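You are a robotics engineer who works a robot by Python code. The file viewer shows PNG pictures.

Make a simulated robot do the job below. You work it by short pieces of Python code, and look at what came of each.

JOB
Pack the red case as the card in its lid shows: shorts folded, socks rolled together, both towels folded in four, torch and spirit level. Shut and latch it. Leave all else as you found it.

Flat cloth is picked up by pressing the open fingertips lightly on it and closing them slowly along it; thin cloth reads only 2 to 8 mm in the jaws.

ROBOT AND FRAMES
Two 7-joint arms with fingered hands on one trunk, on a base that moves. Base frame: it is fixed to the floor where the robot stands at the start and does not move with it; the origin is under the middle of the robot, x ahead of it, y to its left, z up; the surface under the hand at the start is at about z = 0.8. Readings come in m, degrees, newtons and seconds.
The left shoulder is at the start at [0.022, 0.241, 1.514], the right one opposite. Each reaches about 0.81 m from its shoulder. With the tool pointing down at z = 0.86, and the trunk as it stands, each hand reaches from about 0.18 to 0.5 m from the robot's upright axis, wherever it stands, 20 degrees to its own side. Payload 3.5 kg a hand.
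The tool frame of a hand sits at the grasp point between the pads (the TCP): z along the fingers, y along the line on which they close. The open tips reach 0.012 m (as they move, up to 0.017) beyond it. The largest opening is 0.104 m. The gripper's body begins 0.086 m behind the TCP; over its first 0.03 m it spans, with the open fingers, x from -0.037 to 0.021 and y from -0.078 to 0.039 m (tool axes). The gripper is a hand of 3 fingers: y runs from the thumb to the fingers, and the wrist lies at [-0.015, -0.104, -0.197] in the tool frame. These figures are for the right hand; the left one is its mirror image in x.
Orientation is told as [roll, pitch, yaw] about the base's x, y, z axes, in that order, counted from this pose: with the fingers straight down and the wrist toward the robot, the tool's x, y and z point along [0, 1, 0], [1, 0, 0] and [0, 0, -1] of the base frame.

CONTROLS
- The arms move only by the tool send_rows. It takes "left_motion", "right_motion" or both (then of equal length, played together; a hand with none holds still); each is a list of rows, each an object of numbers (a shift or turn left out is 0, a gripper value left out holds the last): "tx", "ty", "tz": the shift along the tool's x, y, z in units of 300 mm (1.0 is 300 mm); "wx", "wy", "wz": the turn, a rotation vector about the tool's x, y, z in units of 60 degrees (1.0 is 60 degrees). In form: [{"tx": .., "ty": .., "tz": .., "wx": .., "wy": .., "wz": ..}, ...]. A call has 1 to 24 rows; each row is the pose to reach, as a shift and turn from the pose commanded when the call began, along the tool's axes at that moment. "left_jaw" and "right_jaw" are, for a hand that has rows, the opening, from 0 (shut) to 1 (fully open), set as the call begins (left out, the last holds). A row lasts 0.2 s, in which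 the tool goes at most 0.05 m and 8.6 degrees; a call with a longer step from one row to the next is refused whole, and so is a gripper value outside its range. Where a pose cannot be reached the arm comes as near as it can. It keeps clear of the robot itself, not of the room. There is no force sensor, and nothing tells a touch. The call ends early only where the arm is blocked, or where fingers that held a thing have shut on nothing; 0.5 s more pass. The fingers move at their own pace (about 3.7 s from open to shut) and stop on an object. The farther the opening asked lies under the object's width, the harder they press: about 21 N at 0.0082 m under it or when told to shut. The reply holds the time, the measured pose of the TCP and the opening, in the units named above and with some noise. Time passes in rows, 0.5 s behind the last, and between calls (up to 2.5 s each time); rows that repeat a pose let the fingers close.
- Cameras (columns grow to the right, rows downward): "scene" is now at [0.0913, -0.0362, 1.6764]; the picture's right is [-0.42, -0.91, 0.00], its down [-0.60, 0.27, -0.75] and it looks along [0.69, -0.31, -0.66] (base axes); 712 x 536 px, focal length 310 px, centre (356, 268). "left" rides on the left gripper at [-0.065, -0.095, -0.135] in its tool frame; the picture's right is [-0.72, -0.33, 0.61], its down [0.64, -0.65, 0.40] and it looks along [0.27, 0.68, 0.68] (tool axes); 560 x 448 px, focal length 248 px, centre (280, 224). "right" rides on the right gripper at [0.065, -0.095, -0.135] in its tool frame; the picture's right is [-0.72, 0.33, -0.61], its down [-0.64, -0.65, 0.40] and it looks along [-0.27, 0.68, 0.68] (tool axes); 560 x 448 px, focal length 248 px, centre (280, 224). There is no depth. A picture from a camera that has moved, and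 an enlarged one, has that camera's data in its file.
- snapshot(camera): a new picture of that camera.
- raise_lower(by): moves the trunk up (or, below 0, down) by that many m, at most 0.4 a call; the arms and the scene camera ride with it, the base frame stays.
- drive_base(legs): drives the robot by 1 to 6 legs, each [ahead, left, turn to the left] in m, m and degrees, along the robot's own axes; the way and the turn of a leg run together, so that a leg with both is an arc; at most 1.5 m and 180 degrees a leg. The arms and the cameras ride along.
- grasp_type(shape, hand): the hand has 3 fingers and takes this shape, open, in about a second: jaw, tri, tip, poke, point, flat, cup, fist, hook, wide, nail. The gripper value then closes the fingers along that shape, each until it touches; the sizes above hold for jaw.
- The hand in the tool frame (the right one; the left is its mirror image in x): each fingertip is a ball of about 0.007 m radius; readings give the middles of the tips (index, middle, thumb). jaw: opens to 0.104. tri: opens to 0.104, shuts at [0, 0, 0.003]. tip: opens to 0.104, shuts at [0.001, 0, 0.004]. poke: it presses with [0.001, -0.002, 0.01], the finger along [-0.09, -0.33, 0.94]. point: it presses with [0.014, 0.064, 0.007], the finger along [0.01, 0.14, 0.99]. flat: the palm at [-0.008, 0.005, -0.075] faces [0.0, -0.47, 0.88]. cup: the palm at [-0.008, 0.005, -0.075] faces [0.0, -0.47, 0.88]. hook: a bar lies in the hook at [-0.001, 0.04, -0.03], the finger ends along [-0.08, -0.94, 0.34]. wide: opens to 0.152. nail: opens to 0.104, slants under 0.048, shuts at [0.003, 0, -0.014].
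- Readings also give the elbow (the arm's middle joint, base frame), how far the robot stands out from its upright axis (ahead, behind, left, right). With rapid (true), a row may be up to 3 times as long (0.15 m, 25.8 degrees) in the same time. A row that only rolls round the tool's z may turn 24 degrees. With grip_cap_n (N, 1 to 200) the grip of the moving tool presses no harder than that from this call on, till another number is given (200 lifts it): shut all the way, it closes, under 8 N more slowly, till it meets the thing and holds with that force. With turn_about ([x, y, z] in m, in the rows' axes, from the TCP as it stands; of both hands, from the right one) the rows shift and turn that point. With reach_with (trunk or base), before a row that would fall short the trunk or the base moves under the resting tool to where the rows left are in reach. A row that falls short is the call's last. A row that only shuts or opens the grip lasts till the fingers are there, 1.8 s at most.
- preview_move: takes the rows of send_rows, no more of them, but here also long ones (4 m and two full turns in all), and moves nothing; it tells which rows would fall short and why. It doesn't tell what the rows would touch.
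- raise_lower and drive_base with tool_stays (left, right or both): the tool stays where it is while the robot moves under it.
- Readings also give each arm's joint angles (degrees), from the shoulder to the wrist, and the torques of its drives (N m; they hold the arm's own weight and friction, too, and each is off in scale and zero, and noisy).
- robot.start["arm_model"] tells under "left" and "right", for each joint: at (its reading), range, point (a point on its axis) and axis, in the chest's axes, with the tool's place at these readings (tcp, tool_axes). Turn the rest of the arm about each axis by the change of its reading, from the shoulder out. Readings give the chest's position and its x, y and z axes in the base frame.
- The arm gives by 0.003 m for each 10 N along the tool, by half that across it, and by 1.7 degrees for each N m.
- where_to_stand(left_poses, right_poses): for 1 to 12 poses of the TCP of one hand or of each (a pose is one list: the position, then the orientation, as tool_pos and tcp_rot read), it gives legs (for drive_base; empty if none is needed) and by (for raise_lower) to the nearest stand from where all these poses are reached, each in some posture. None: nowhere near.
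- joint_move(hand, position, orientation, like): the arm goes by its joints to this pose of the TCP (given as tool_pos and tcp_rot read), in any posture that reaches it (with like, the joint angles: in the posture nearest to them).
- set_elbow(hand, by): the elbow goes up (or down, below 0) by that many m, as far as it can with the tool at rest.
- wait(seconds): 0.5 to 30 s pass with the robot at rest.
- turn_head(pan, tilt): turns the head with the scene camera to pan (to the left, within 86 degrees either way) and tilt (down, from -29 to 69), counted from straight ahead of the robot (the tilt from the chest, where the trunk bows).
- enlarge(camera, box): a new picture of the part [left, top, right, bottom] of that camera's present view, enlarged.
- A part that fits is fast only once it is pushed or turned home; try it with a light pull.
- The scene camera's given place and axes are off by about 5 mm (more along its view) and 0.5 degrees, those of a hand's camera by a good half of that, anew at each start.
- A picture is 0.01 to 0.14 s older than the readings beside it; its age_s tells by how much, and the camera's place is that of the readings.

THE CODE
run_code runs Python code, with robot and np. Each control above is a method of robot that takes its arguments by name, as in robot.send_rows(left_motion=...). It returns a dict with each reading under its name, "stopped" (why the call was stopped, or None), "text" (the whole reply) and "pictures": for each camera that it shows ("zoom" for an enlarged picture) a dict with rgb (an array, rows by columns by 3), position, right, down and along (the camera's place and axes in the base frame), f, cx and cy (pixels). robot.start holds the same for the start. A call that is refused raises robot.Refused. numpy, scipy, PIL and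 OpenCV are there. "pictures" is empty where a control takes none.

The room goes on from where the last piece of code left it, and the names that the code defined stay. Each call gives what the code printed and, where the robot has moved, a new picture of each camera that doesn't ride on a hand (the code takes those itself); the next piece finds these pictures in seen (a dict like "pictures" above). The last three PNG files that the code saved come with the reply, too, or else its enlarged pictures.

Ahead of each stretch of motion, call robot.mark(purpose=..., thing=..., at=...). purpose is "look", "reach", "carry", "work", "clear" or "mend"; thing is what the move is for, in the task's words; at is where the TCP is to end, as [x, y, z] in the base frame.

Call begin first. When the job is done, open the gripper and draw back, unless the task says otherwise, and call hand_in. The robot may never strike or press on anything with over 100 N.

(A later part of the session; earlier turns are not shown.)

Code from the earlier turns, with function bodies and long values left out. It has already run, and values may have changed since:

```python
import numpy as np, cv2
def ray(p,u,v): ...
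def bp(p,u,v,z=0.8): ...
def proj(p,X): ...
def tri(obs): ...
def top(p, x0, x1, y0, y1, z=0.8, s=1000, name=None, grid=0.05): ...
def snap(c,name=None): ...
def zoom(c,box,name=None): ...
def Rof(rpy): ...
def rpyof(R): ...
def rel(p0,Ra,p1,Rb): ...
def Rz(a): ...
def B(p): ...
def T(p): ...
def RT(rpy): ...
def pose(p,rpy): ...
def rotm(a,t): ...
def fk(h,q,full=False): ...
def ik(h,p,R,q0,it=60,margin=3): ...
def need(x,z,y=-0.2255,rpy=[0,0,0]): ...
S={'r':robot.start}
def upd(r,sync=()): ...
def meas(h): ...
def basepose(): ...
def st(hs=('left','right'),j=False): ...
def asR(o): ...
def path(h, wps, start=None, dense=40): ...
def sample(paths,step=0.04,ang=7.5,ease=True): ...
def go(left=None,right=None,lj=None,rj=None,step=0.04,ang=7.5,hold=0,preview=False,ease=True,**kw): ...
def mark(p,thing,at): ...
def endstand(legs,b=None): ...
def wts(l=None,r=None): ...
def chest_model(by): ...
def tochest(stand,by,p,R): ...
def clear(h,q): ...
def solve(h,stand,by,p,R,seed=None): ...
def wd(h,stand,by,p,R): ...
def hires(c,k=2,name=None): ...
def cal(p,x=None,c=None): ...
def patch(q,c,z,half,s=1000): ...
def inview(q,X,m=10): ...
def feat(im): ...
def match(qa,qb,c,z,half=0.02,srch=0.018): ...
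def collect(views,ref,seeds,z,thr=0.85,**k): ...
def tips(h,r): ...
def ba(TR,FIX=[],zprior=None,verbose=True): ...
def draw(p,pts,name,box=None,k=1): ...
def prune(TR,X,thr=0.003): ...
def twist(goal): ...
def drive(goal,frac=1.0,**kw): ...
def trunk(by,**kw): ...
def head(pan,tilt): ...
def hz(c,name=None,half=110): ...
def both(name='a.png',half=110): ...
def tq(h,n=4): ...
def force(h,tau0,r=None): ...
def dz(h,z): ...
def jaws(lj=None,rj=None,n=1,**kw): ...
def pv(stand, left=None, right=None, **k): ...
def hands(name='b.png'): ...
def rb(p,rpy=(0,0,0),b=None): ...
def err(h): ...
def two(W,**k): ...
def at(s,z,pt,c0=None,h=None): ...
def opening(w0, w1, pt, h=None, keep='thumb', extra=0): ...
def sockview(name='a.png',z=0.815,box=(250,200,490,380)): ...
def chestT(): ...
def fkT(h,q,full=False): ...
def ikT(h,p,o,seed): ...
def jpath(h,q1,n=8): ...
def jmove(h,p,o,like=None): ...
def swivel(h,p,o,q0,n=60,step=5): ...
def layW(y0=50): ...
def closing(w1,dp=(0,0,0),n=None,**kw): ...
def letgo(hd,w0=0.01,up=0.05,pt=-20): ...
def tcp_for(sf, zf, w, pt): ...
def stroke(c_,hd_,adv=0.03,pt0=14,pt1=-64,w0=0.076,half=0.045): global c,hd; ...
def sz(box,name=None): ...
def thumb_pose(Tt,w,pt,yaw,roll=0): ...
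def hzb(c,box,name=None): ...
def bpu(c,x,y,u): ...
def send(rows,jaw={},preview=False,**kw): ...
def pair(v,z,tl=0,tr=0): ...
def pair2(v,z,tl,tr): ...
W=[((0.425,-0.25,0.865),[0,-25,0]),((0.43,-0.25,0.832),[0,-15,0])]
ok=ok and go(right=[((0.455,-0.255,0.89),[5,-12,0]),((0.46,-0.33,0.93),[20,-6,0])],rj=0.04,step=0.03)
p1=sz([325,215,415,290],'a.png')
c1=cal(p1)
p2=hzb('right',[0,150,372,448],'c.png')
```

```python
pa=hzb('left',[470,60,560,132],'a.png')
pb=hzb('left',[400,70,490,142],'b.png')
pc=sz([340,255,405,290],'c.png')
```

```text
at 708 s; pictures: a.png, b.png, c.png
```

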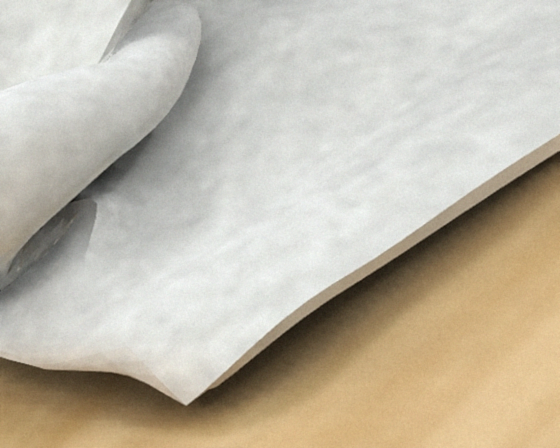

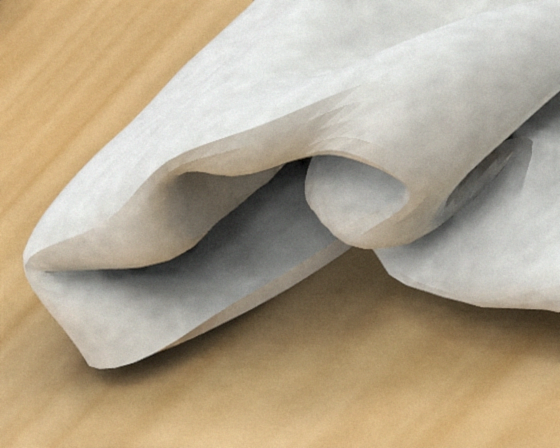

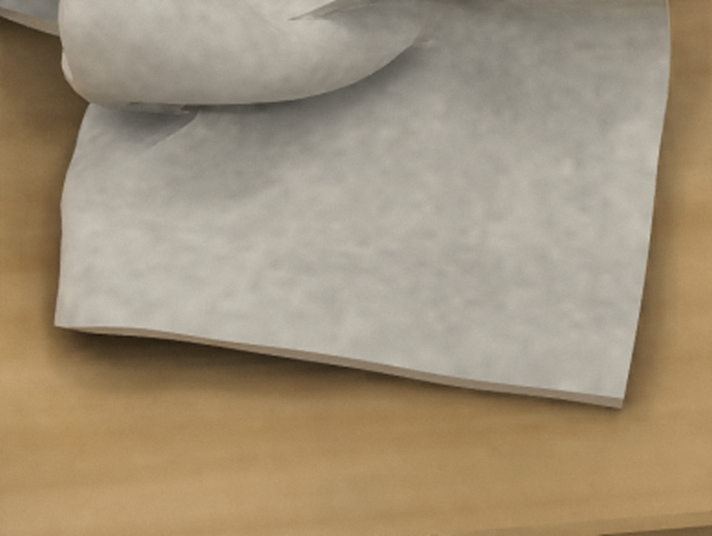

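```python
ca,cb,cc=cal(pa),cal(pb),cal(pc); c2=cal(p2)
print('BL',tri([(ca,187,404),(cc,56,326)]), tri([(ca,187,404),(cc,56,326),(c2,8,368)]))
print('BR',bp(cc,623,404,0.806),bp(cc,623,404,0.812))
print('lip',tri([(cb,368,247),(cc,90,103)]))
print('AL',tri([(cb,95,366),(c1,86,222)]))
print('right ridge',tri([(c1,577,238),(c2,328,343)]))
print(tips('right',S['r']),tips('left',S['r']))
```

```text
BL (array([ 0.3655, -0.2041,  0.8044]), [array([1.5, 0.8]), array([-0.2, -1.5])]) (array([ 0.3645, -0.205 ,  0.8041]), [array([11., -1.]), array([4.6, 3.1]), array([ 0.8, -6.5])])
BR [ 0.3352 -0.3122  0.806 ] [ 0.3311 -0.3108  0.812 ]
lip (array([ 0.4211, -0.2144,  0.8103]), [array([14.6,  6.2]), array([ -3.4, -15. ])])
AL (array([ 0.4654, -0.1794,  0.804 ]), [array([14.4,  5.9]), array([ -3.3, -10.6])])
right ridge (array([ 0.4236, -0.3345,  0.8216]), [array([-1.9, -0.4]), array([0.8, 0.9])])
[[ 0.4861 -0.3229  0.9319]
 [ 0.4877 -0.3374  0.9263]
 [ 0.4325 -0.3282  0.9248]] [[0.3094 0.048  0.9561]
 [0.3123 0.0657 0.9554]
 [0.2627 0.0637 0.9484]]
at 708 s; pictures: none, as the robot has not moved
```

```python
BL=np.array([0.362,-0.204,0]); BR=np.array([0.334,-0.312,0]); e=(BL-BR)/np.linalg.norm(BL-BR); n=np.array([e[1],-e[0],0]); yw=np.degrees(np.arctan2(n[1],n[0]))
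PL=BL-e*0.018+n*0.031; PR=BR+e*0.019+n*0.036
RL=[-23,-5,yw]; RR=[23,-5,yw]; Z=lambda p,z:(p[0],p[1],z)
print(PL,PR,np.linalg.norm(PL-PR),yw)
WL=[(Z(PL-n*0.035+e*0.03,0.90),RL),(Z(PL-n*0.025,0.838),RL)]
WR=[(Z(PR-e*0.02,0.89),RR),(Z(PR,0.838),RR)]
t=go(left=WL+[(Z(PL,0.815),RL)],right=WR+[(Z(PR,0.815),RR)],preview=True); print(t)
if 'every row' in t:
    mark('mend','white towel',Z(PR,0.815))
    ok=go(left=WL,right=WR,lj=0.034,rj=0.036,step=0.035)
    st()
    p1=sz([290,190,450,310],'a.png'); hands('b.png')
```

```text
[ 0.3875 -0.2292  0.    ] [ 0.3736 -0.3026  0.    ] 0.07473804383885785 -14.534455080540102
every row is in reach
left T [ 0.3621 -0.2232  0.8392] rpy [-22.9  -5.2 -14.6] err mm [-1.2 -0.2  1.2] w 0.0351
right T [ 0.3723 -0.3022  0.8383] rpy [ 22.9  -5.  -14.3] err mm [-1.4  0.5  0.3] w 0.038
t 710.2 base [-0.1812 -0.1808 -0.9   ] chest z 1.2132
at 710 s; pictures: scene, a.png, b.png
```

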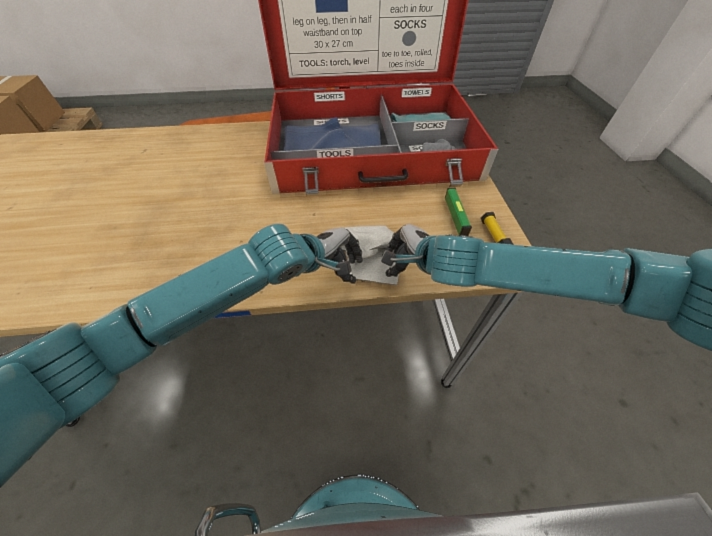

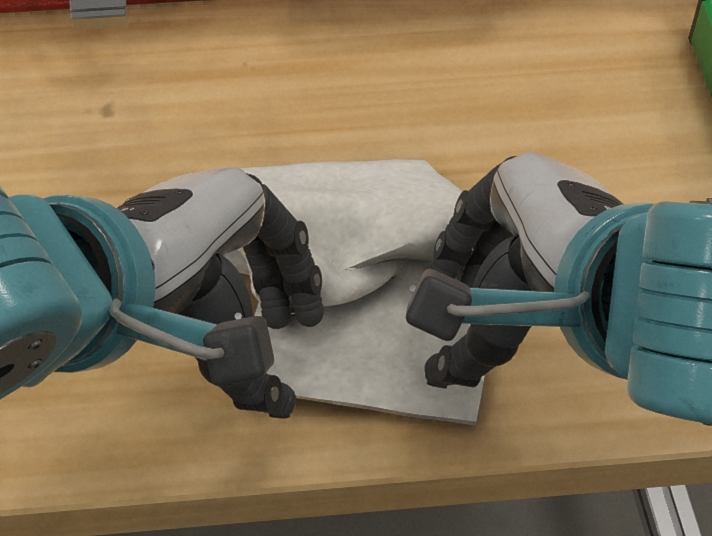

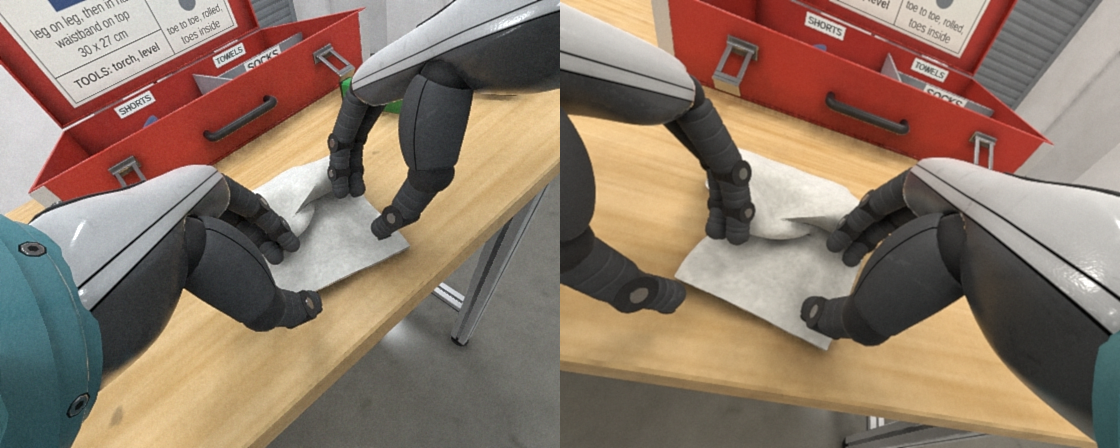

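```python
ok=go(left=[(Z(PL-n*0.02,0.826),RL),(Z(PL,0.823),RL),(Z(PL,0.8145),RL)],right=[(Z(PR,0.82),RR),(Z(PR,0.8145),RR),(Z(PR,0.8145),RR)],step=0.01)
st(); hands('c.png')
ok=ok and jaws(0.0,0.0,n=9,grip_cap_n=18)
st()
p1=sz([290,190,450,310],'a.png'); hands('b.png')
```

```text
left T [ 0.3866 -0.2295  0.8182] rpy [-22.9  -5.6 -14.7] err mm [-0.9 -0.3  3.7] w 0.0344
right T [ 0.3724 -0.3025  0.8167] rpy [ 22.9  -5.  -14.4] err mm [-1.2  0.1  2.2] w 0.0351
t 711.9 base [-0.1812 -0.1808 -0.9   ] chest z 1.2126
left T [ 0.3871 -0.2305  0.8188] rpy [-22.9  -5.6 -14.7] err mm [-0.4 -1.3  4.3] w 0.0
right T [ 0.3729 -0.3024  0.817 ] rpy [ 22.9  -5.1 -14.4] err mm [-0.7  0.2  2.5] w 0.0
t 715.9 base [-0.1812 -0.1808 -0.9   ] chest z 1.2125
at 716 s; pictures: scene, c.png, a.png, b.png
```

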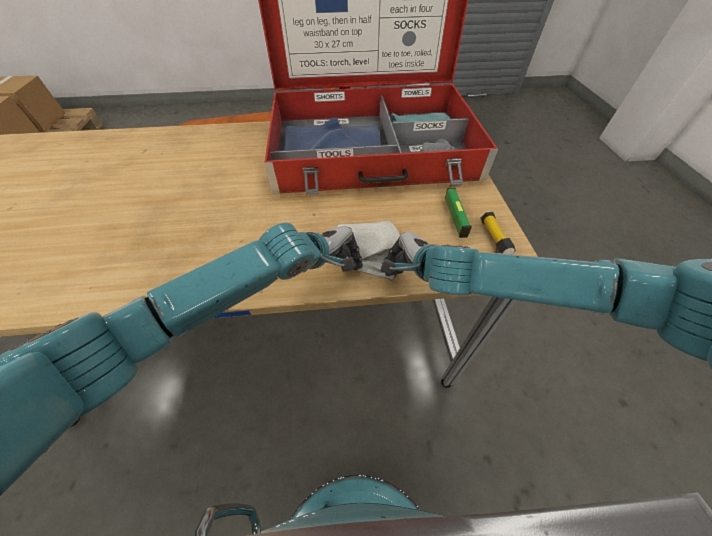

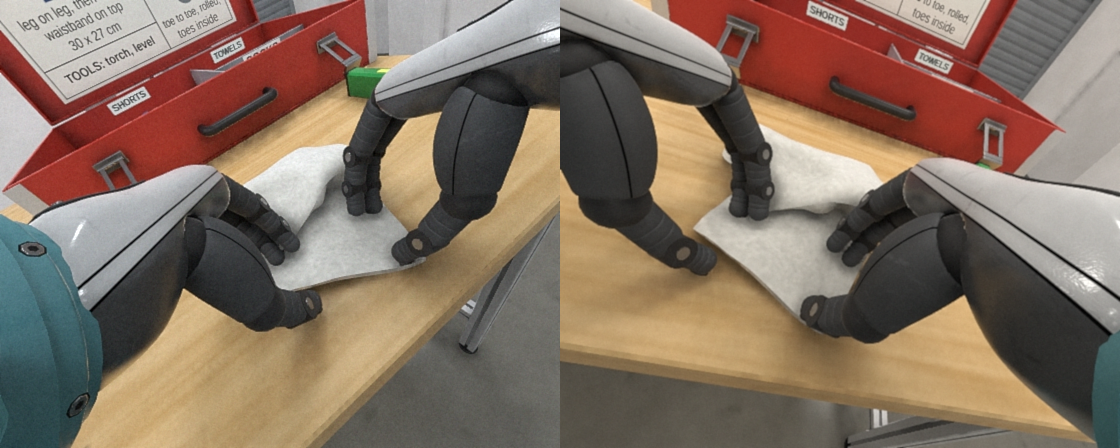

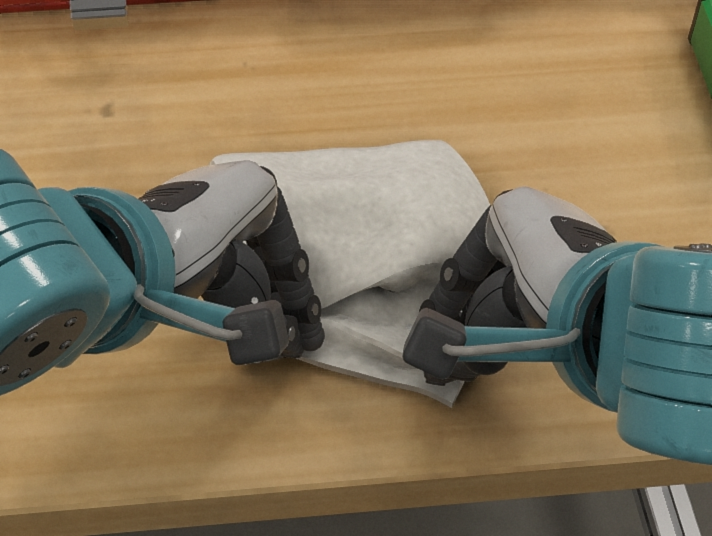

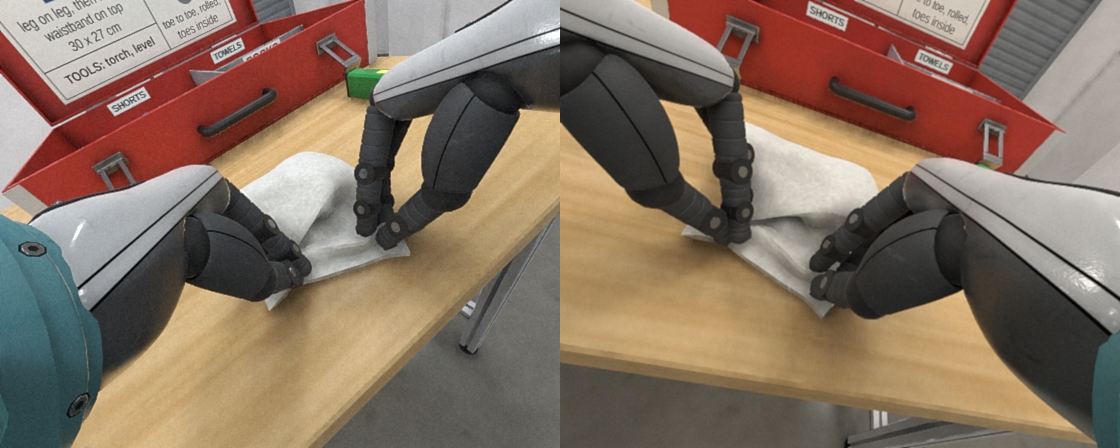

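```python
ok=go(left=[(Z(PL,0.865),RL)],right=[(Z(PR,0.865),RR)],step=0.012)
st()
p1=sz([290,190,450,310],'a.png'); hands('b.png')
```

```text
left T [ 0.3867 -0.2293  0.8661] rpy [-22.9  -5.2 -14.6] err mm [-0.8 -0.1  1.1] w 0.0
right T [ 0.3729 -0.302   0.8655] rpy [ 22.8  -5.  -14.3] err mm [-0.7  0.6  0.5] w 0.0
t 720.4 base [-0.1812 -0.1808 -0.9   ] chest z 1.2135
at 720 s; pictures: scene, a.png, b.png
```

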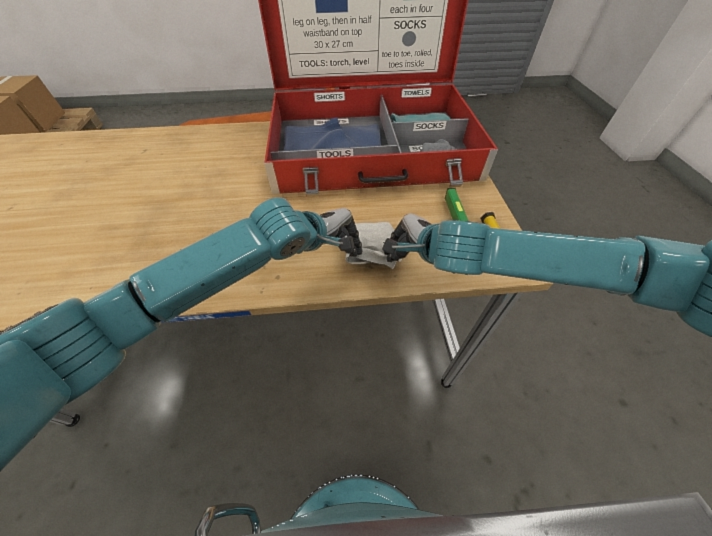

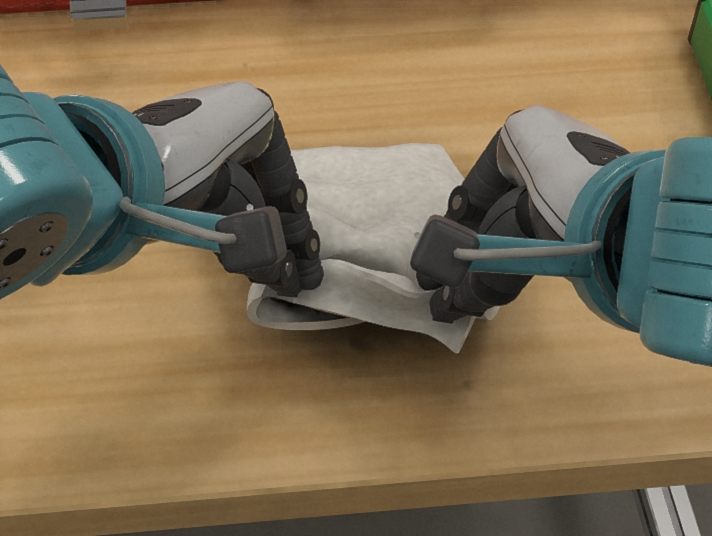

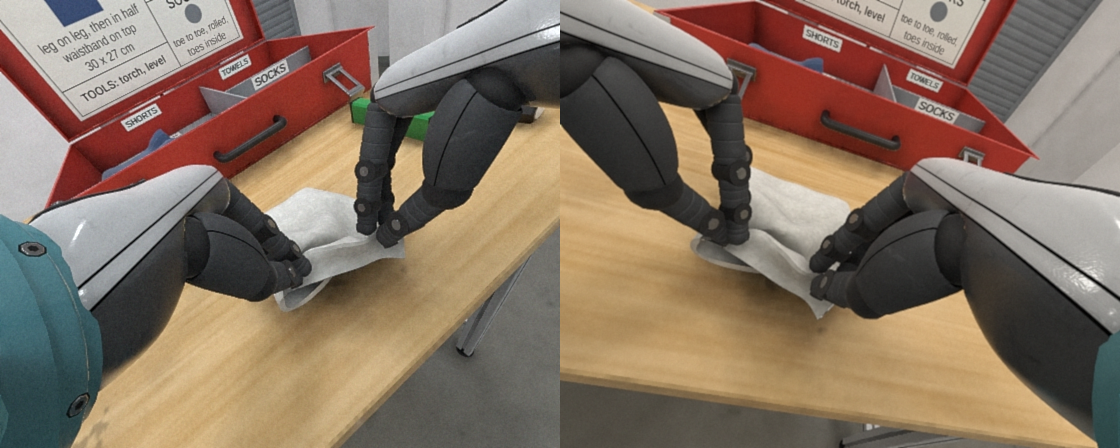

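```python
def two(u,v,z,pt=-5,yaw=0,d=0.0375,rl=23):
    ev=np.array([-np.sin(np.radians(yaw)),np.cos(np.radians(yaw)),0]); c=np.array([u,v,z])
    return (c+ev*d,[-rl,pt,yaw]),(c-ev*d,[rl,pt,yaw])
def go2(L,**k):
    W=[two(*x) for x in L]; return go(left=[w[0] for w in W],right=[w[1] for w in W],**k)
L=[(0.41,-0.26,0.95,-5,-7),(0.45,-0.25,1.06,-5,0)]
t=go2(L,preview=True); print(t)
mark('mend','white towel',(0.45,-0.29,1.06))
if 'every row' in t: ok=go2(L,step=0.025)
st()
p1=sz([270,110,490,275],'a.png'); hands('b.png')
```

```text
every row is in reach
left T [ 0.4495 -0.2119  1.0605] rpy [-23.2  -5.1   0.1] err mm [-0.5  0.6  0.5] w 0.0
right T [ 0.4487 -0.2865  1.0607] rpy [22.9 -5.3  0.1] err mm [-1.3  1.   0.7] w 0.0
t 723.7 base [-0.1812 -0.1808 -0.9   ] chest z 1.2136
at 724 s; pictures: scene, a.png, b.png
```

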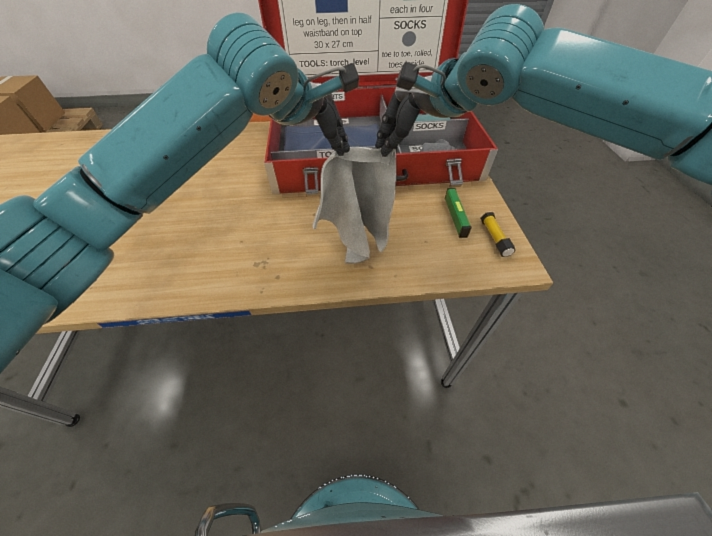

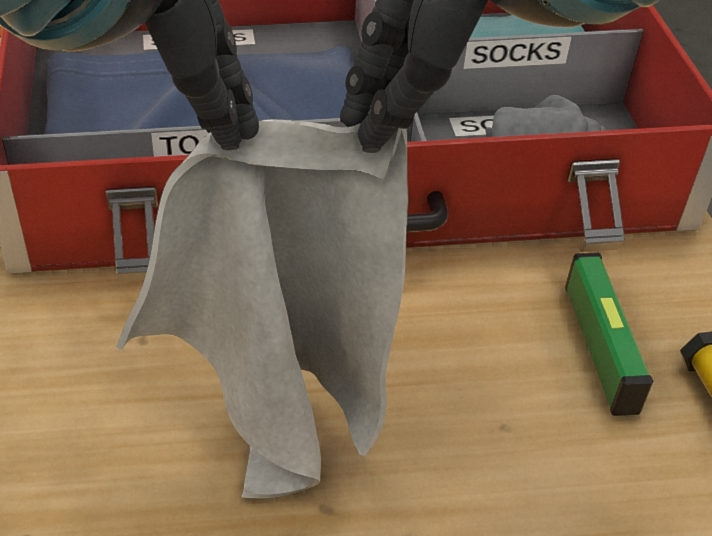

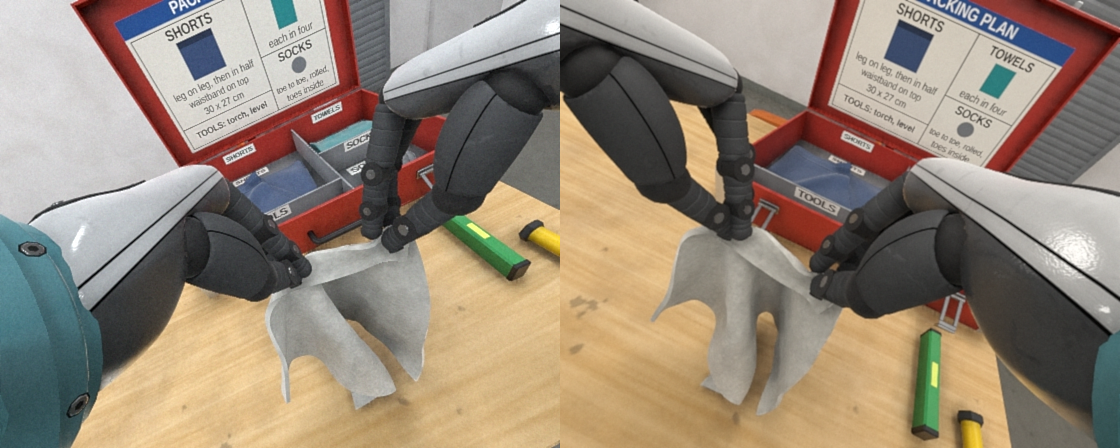

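```python
L=[(0.49,-0.20,1.06,-8,0),(0.42,-0.25,0.96,-8,0),(0.325,-0.31,0.84,-8,0)]
t=go2(L,preview=True); print(t)
mark('mend','white towel',(0.325,-0.347,0.84))
if 'every row' in t: ok=go2(L,step=0.025)
st()
p1=sz([270,160,490,325],'a.png'); hands('b.png')
```

```text
every row is in reach
left T [ 0.3247 -0.2725  0.8407] rpy [-23.   -8.2  -0. ] err mm [-0.3 -0.   0.7] w 0.0
right T [ 0.3243 -0.347   0.8404] rpy [23.2 -7.9  0.1] err mm [-0.7  0.5  0.4] w 0.0
t 729.4 base [-0.1812 -0.1808 -0.9   ] chest z 1.2127
at 729 s; pictures: scene, a.png, b.png
```

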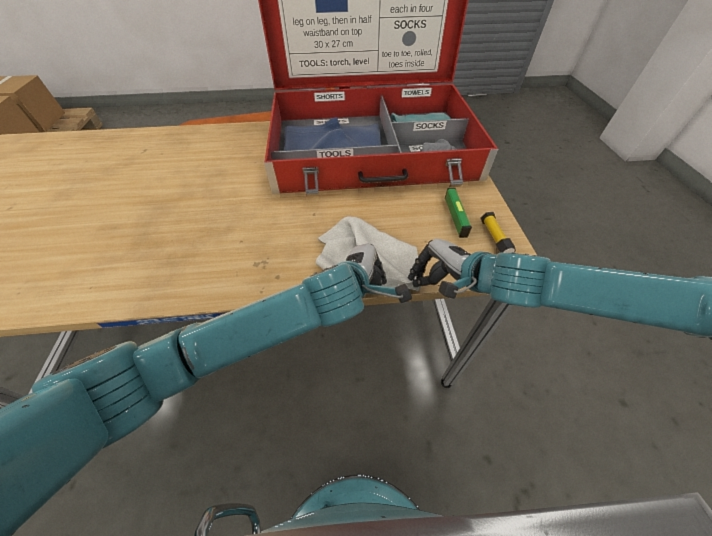

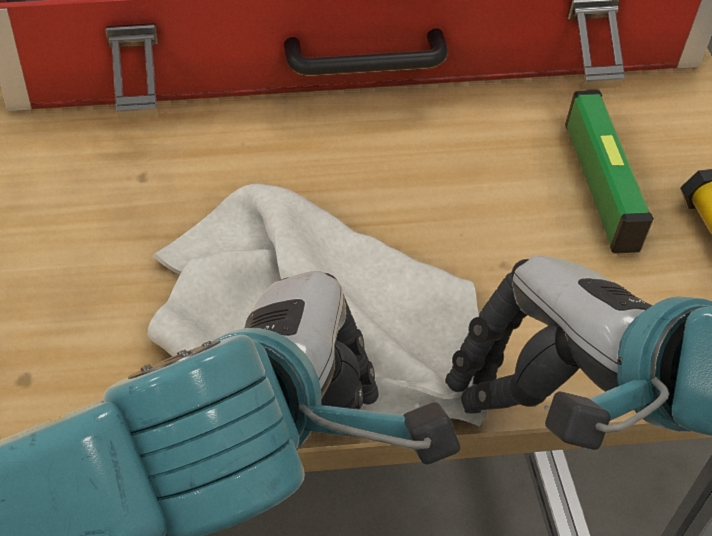

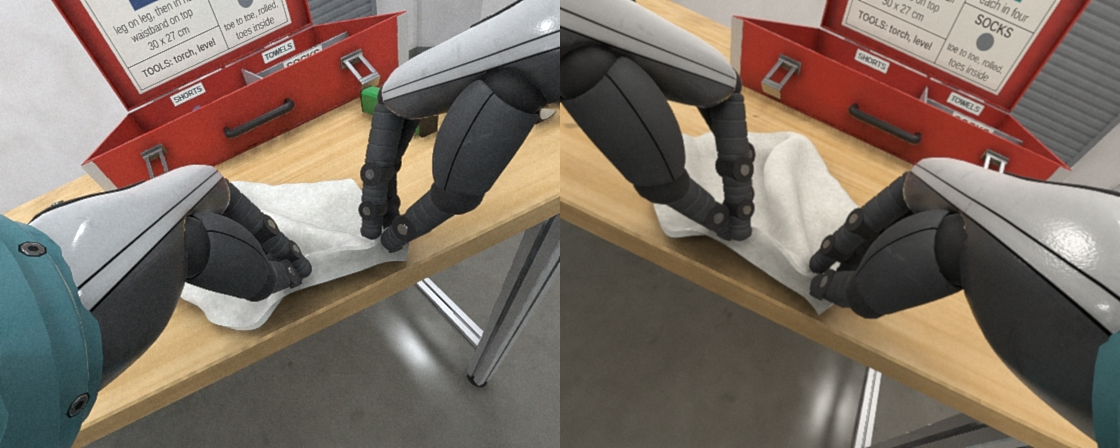

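```python
mark('mend','white towel',(0.36,-0.08,0.92))
ok=jaws(lj=0.036,n=5)
ok=ok and go(left=[((0.325,-0.265,0.89),[-20,-8,0]),((0.33,-0.08,0.93),[-10,-8,0])],step=0.035)
st(('left',))
p1=sz([300,195,450,310],'a.png'); c1=cal(p1)
top(c1,0.28,0.56,-0.40,-0.12,z=0.807,s=2400,name='b.png',grid=0.02)
p2=hzb('left',[280,60,560,284],'c.png')
```

```text
left T [ 0.3294 -0.08    0.9302] rpy [-10.   -8.3  -0.2] err mm [-0.6  0.   0.2] w 0.0347
t 733.5 base [-0.1812 -0.1808 -0.9   ] chest z 1.2133
at 733 s; pictures: scene, a.png, b.png, c.png
```

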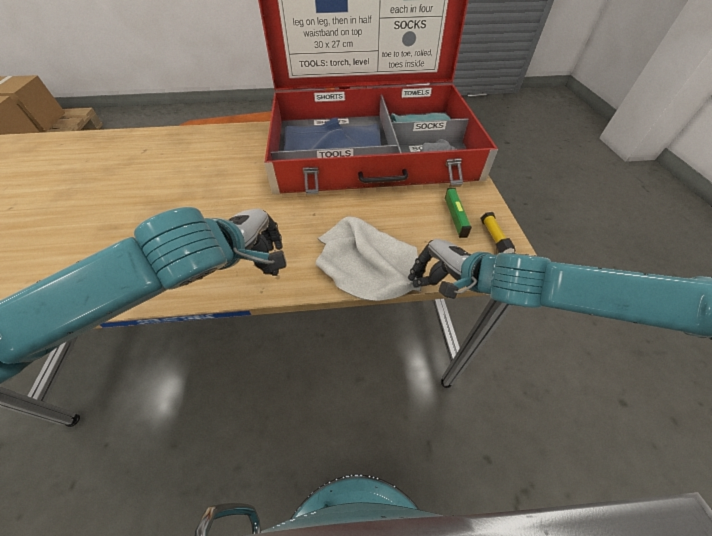

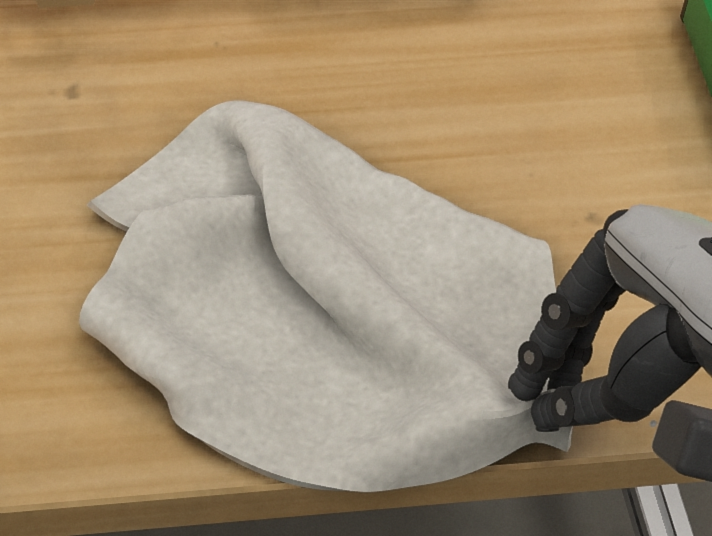

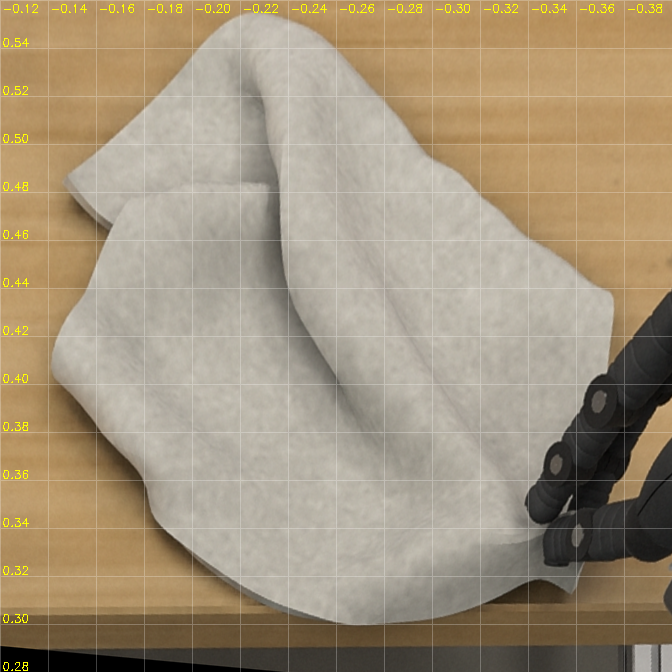

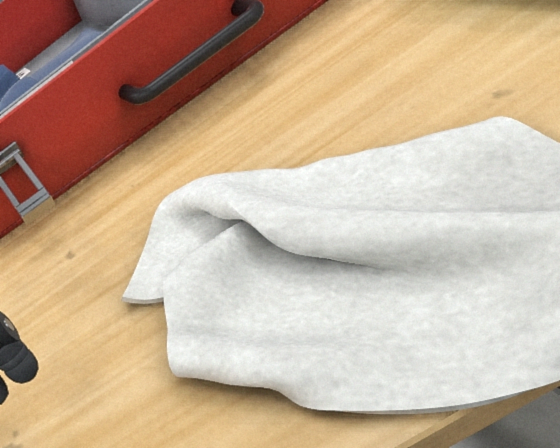

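```python
mark('mend','white towel',(0.44,-0.19,0.8125))
R0=[0,0,0]
ok=go(left=[((0.455,-0.185,0.87),R0),((0.46,-0.19,0.83),R0)],step=0.035)
ok=ok and go(left=[((0.46,-0.19,0.8135),R0)],step=0.01)
st(('left',))
ok=ok and go(left=[((0.343,-0.19,0.8135),R0)],step=0.02)
st(('left',))
p1=sz([280,215,450,340],'a.png'); hands('b.png')
```

```text
left T [ 0.4603 -0.1902  0.8151] rpy [-0.1 -0.2 -0.1] err mm [ 0.3 -0.2  1.6] w 0.0349
t 736.4 base [-0.1812 -0.1808 -0.9   ] chest z 1.2129
left T [ 0.3433 -0.1896  0.8149] rpy [-0.  -0.3 -0.1] err mm [0.3 0.4 1.4] w 0.0361
t 738.1 base [-0.1812 -0.1808 -0.9   ] chest z 1.2127
at 738 s; pictures: scene, a.png, b.png
```

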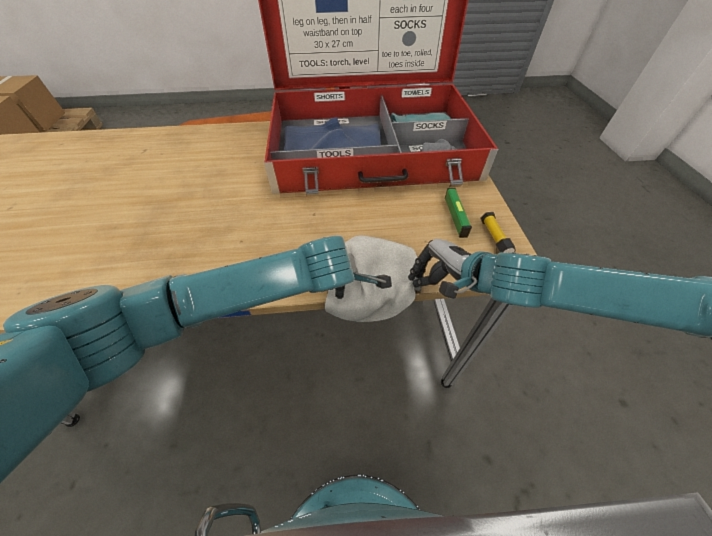

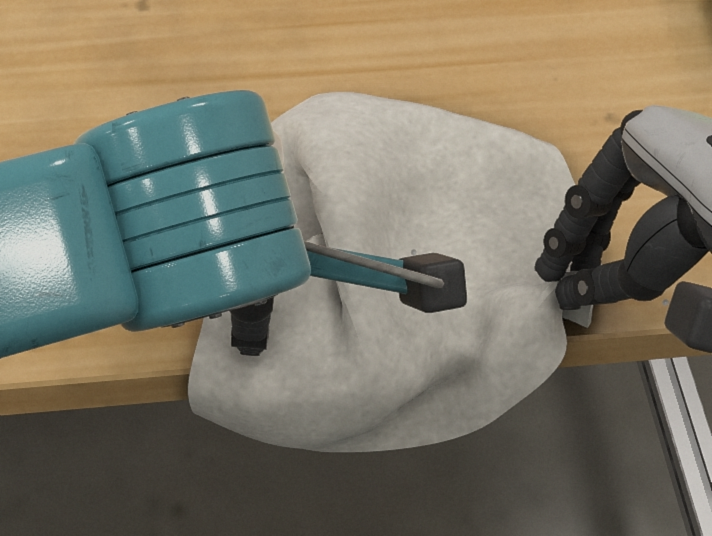

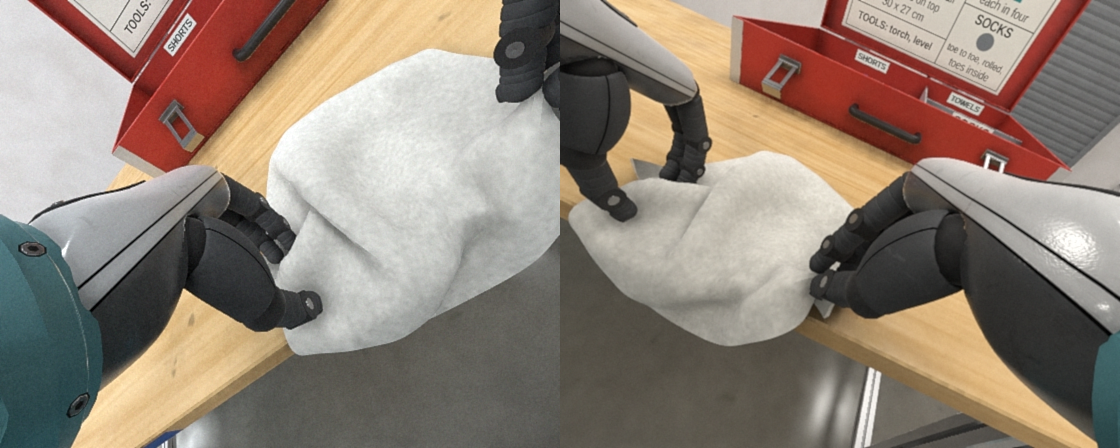

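```python
ok=go(left=[((0.495,-0.17,0.8135),R0)],step=0.02)
st(('left',))
p1=sz([280,190,450,315],'a.png'); hands('b.png')
```

```text
left T [ 0.4945 -0.1704  0.8149] rpy [-0.1  0.  -0.1] err mm [-0.5 -0.4  1.4] w 0.0374
t 741.2 base [-0.1812 -0.1808 -0.9   ] chest z 1.213
at 741 s; pictures: scene, a.png, b.png
```

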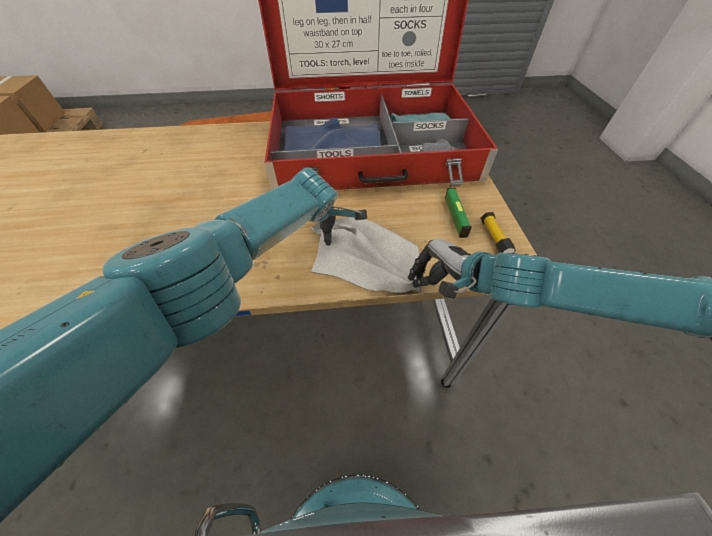

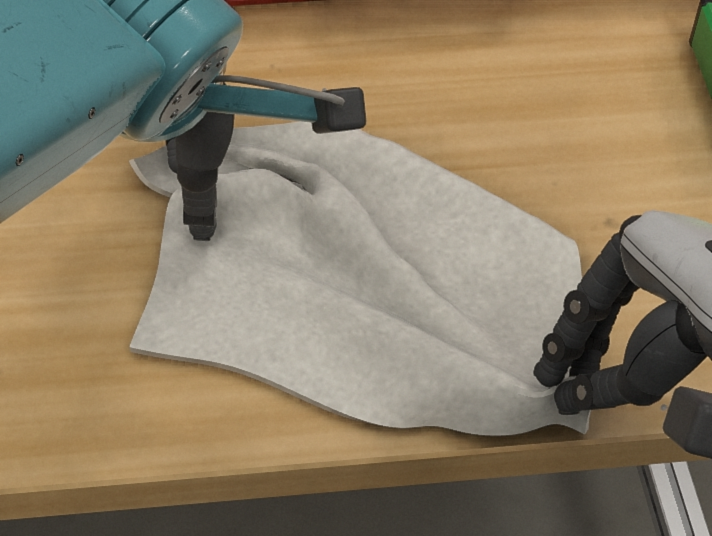

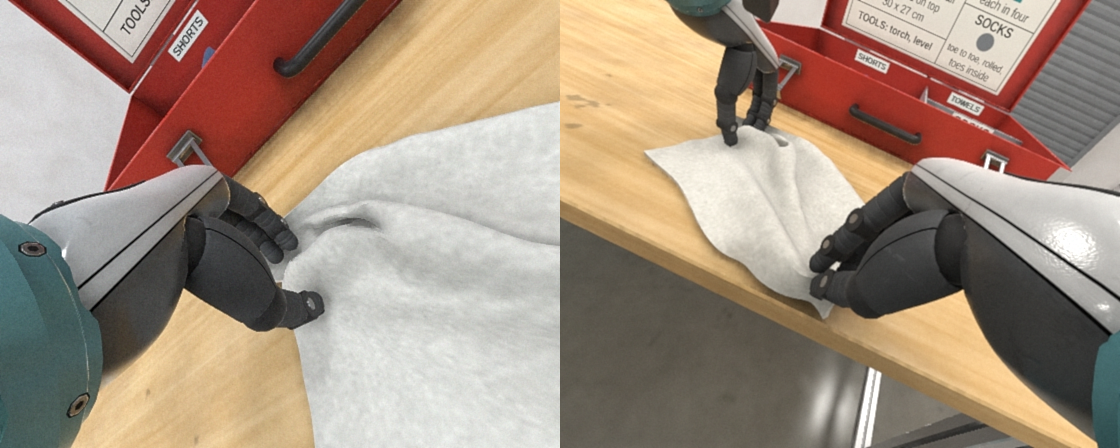

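```python
c1=cal(p1); C=bp(c1,130,348,0.806); Ca=bp(c1,230,365,0.806); Cb=bp(c1,163,225,0.806); print(C,Ca,Cb)
ea=(Ca-C)/np.linalg.norm(Ca-C); eb=(Cb-C)/np.linalg.norm(Cb-C); yw=np.degrees(np.arctan2(eb[1],eb[0])); print(yw)
PL=C+ea*0.019+eb*0.036; RL=[0,0,yw]
mark('mend','white towel',Z(PL,0.8125))
ok=go(left=[((0.49,-0.17,0.845),R0),(Z(PL,0.845),RL),(Z(PL,0.825),RL)],lj=0.036,step=0.03)
ok=ok and go(left=[(Z(PL,0.8125),RL)],step=0.008)
st(('left',)); hands('c.png')
ok=ok and jaws(lj=0.0,n=9,grip_cap_n=18)
ok=ok and go(left=[(Z(PL,0.845),RL)],step=0.012)
st()
p1=sz([280,190,450,315],'a.png'); hands('b.png')
```

```text
[ 0.3878 -0.1307  0.806 ] [ 0.3718 -0.1824  0.806 ] [ 0.4741 -0.1494  0.806 ]
-12.216152782524318
left T [ 0.4172 -0.1572  0.8148] rpy [ -0.   -0.1 -12.3] err mm [-0.2 -0.7  2.3] w 0.0349
t 743.9 base [-0.1812 -0.1808 -0.9   ] chest z 1.2128
left T [ 0.4168 -0.1567  0.8452] rpy [  0.    0.  -12.3] err mm [-0.6 -0.2  0.2] w 0.0
right T [ 0.3238 -0.3472  0.8408] rpy [23.2 -7.9  0.1] err mm [-1.2  0.3  0.8] w 0.0
t 748.7 base [-0.1812 -0.1808 -0.9   ] chest z 1.2127
at 749 s; pictures: scene, c.png, a.png, b.png
```

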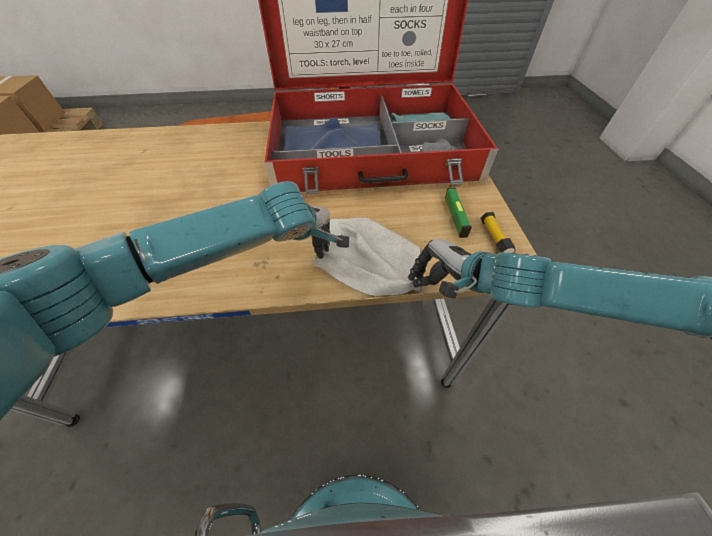

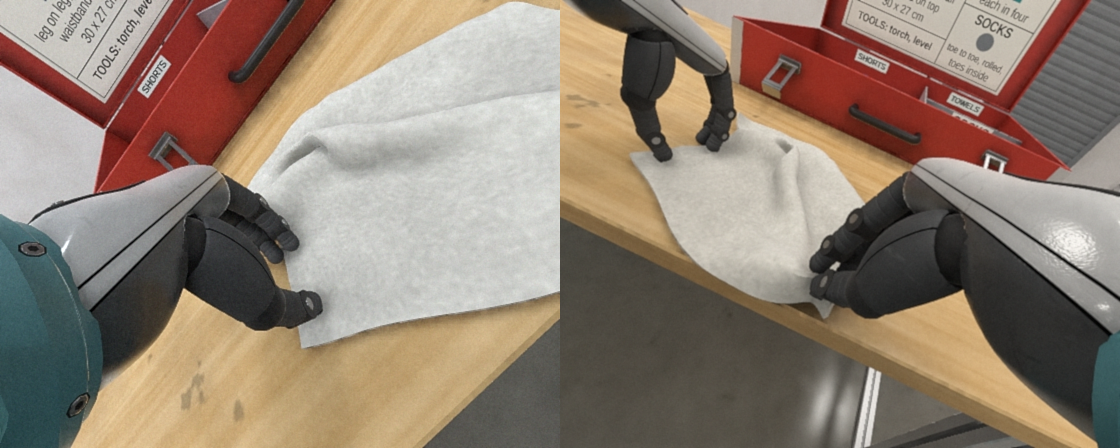

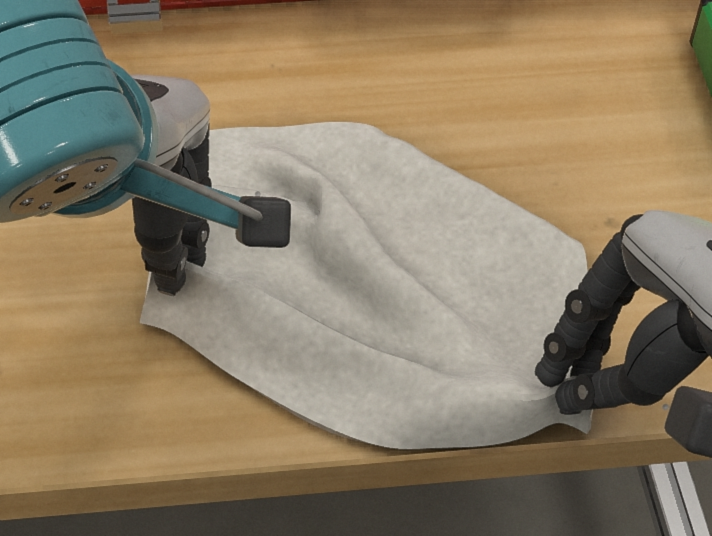

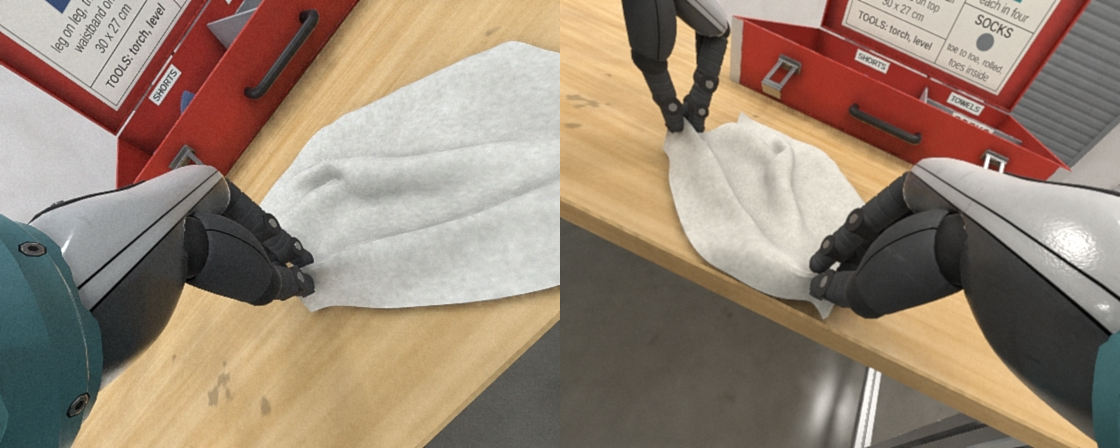

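```python
def two(u,v,z,pt=-5,yaw=0,d=0.111,rl=(0,18)):
    ev=np.array([-np.sin(np.radians(yaw)),np.cos(np.radians(yaw)),0]); c=np.array([u,v,z])
    return (c+ev*d,[-rl[0],pt,yaw]),(c-ev*d,[rl[1],pt,yaw])
L=[(0.385,-0.225,0.96,-5,8),(0.35,-0.20,1.075,-5,0)]
t=go2(L,preview=True); print(t)
mark('mend','white towel',(0.35,-0.311,1.075))
if 'every row' in t: ok=go2(L,step=0.025,hold=2)
st()
p1=sz([230,130,490,325],'a.png'); hands('b.png')
```

```text
every row is in reach
left T [ 0.3499 -0.0887  1.0753] rpy [ 0.  -5.1  0.2] err mm [-0.1  0.3  0.3] w 0.0
right T [ 0.3491 -0.3099  1.0748] rpy [18.2 -5.2 -0.2] err mm [-0.9  1.1 -0.2] w 0.0
t 752.2 base [-0.1812 -0.1808 -0.9   ] chest z 1.2124
at 753 s; pictures: scene, a.png, b.png
```

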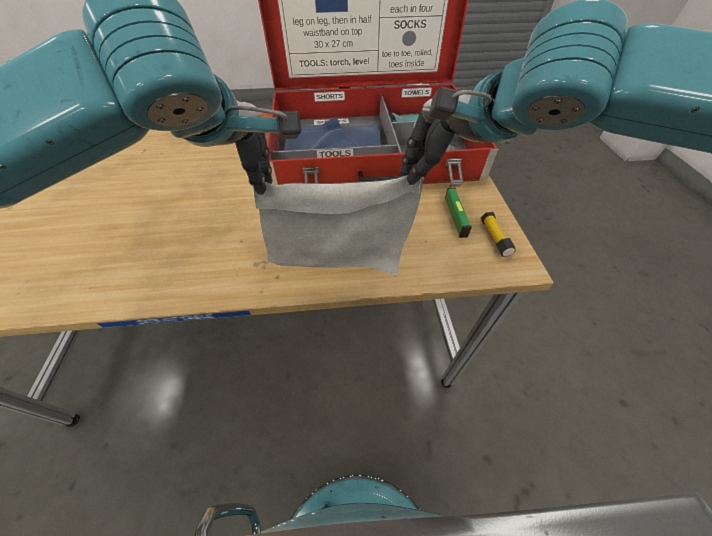

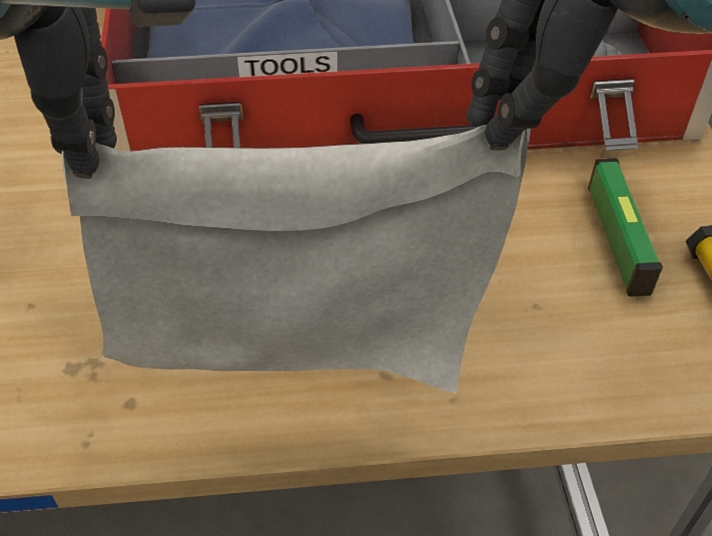

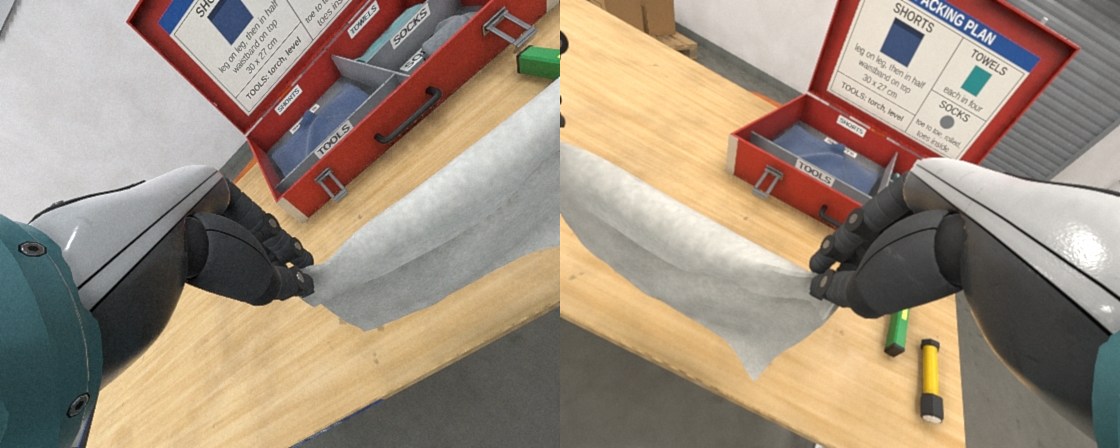

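```python
L=[(0.53,-0.20,1.065,-8,0),(0.525,-0.20,1.028,-8,0),(0.455,-0.20,0.99,-5,0),(0.318,-0.20,0.84,0,0)]
t=go2(L,preview=True); print(t)
mark('mend','white towel',(0.318,-0.311,0.84))
if 'every row' in t: ok=go2(L,step=0.028)
st()
p1=sz([240,180,480,360],'a.png'); hands('b.png')
```

```text
every row is in reach
left T [ 0.3177 -0.0891  0.84  ] rpy [ 0.2 -0.3  0.1] err mm [-0.3 -0.1  0. ] w 0.0
right T [ 0.3178 -0.31    0.8401] rpy [18.3  0.  -0.1] err mm [-0.2  1.   0.1] w 0.0
t 758.5 base [-0.1812 -0.1808 -0.9   ] chest z 1.2128
at 759 s; pictures: scene, a.png, b.png
```

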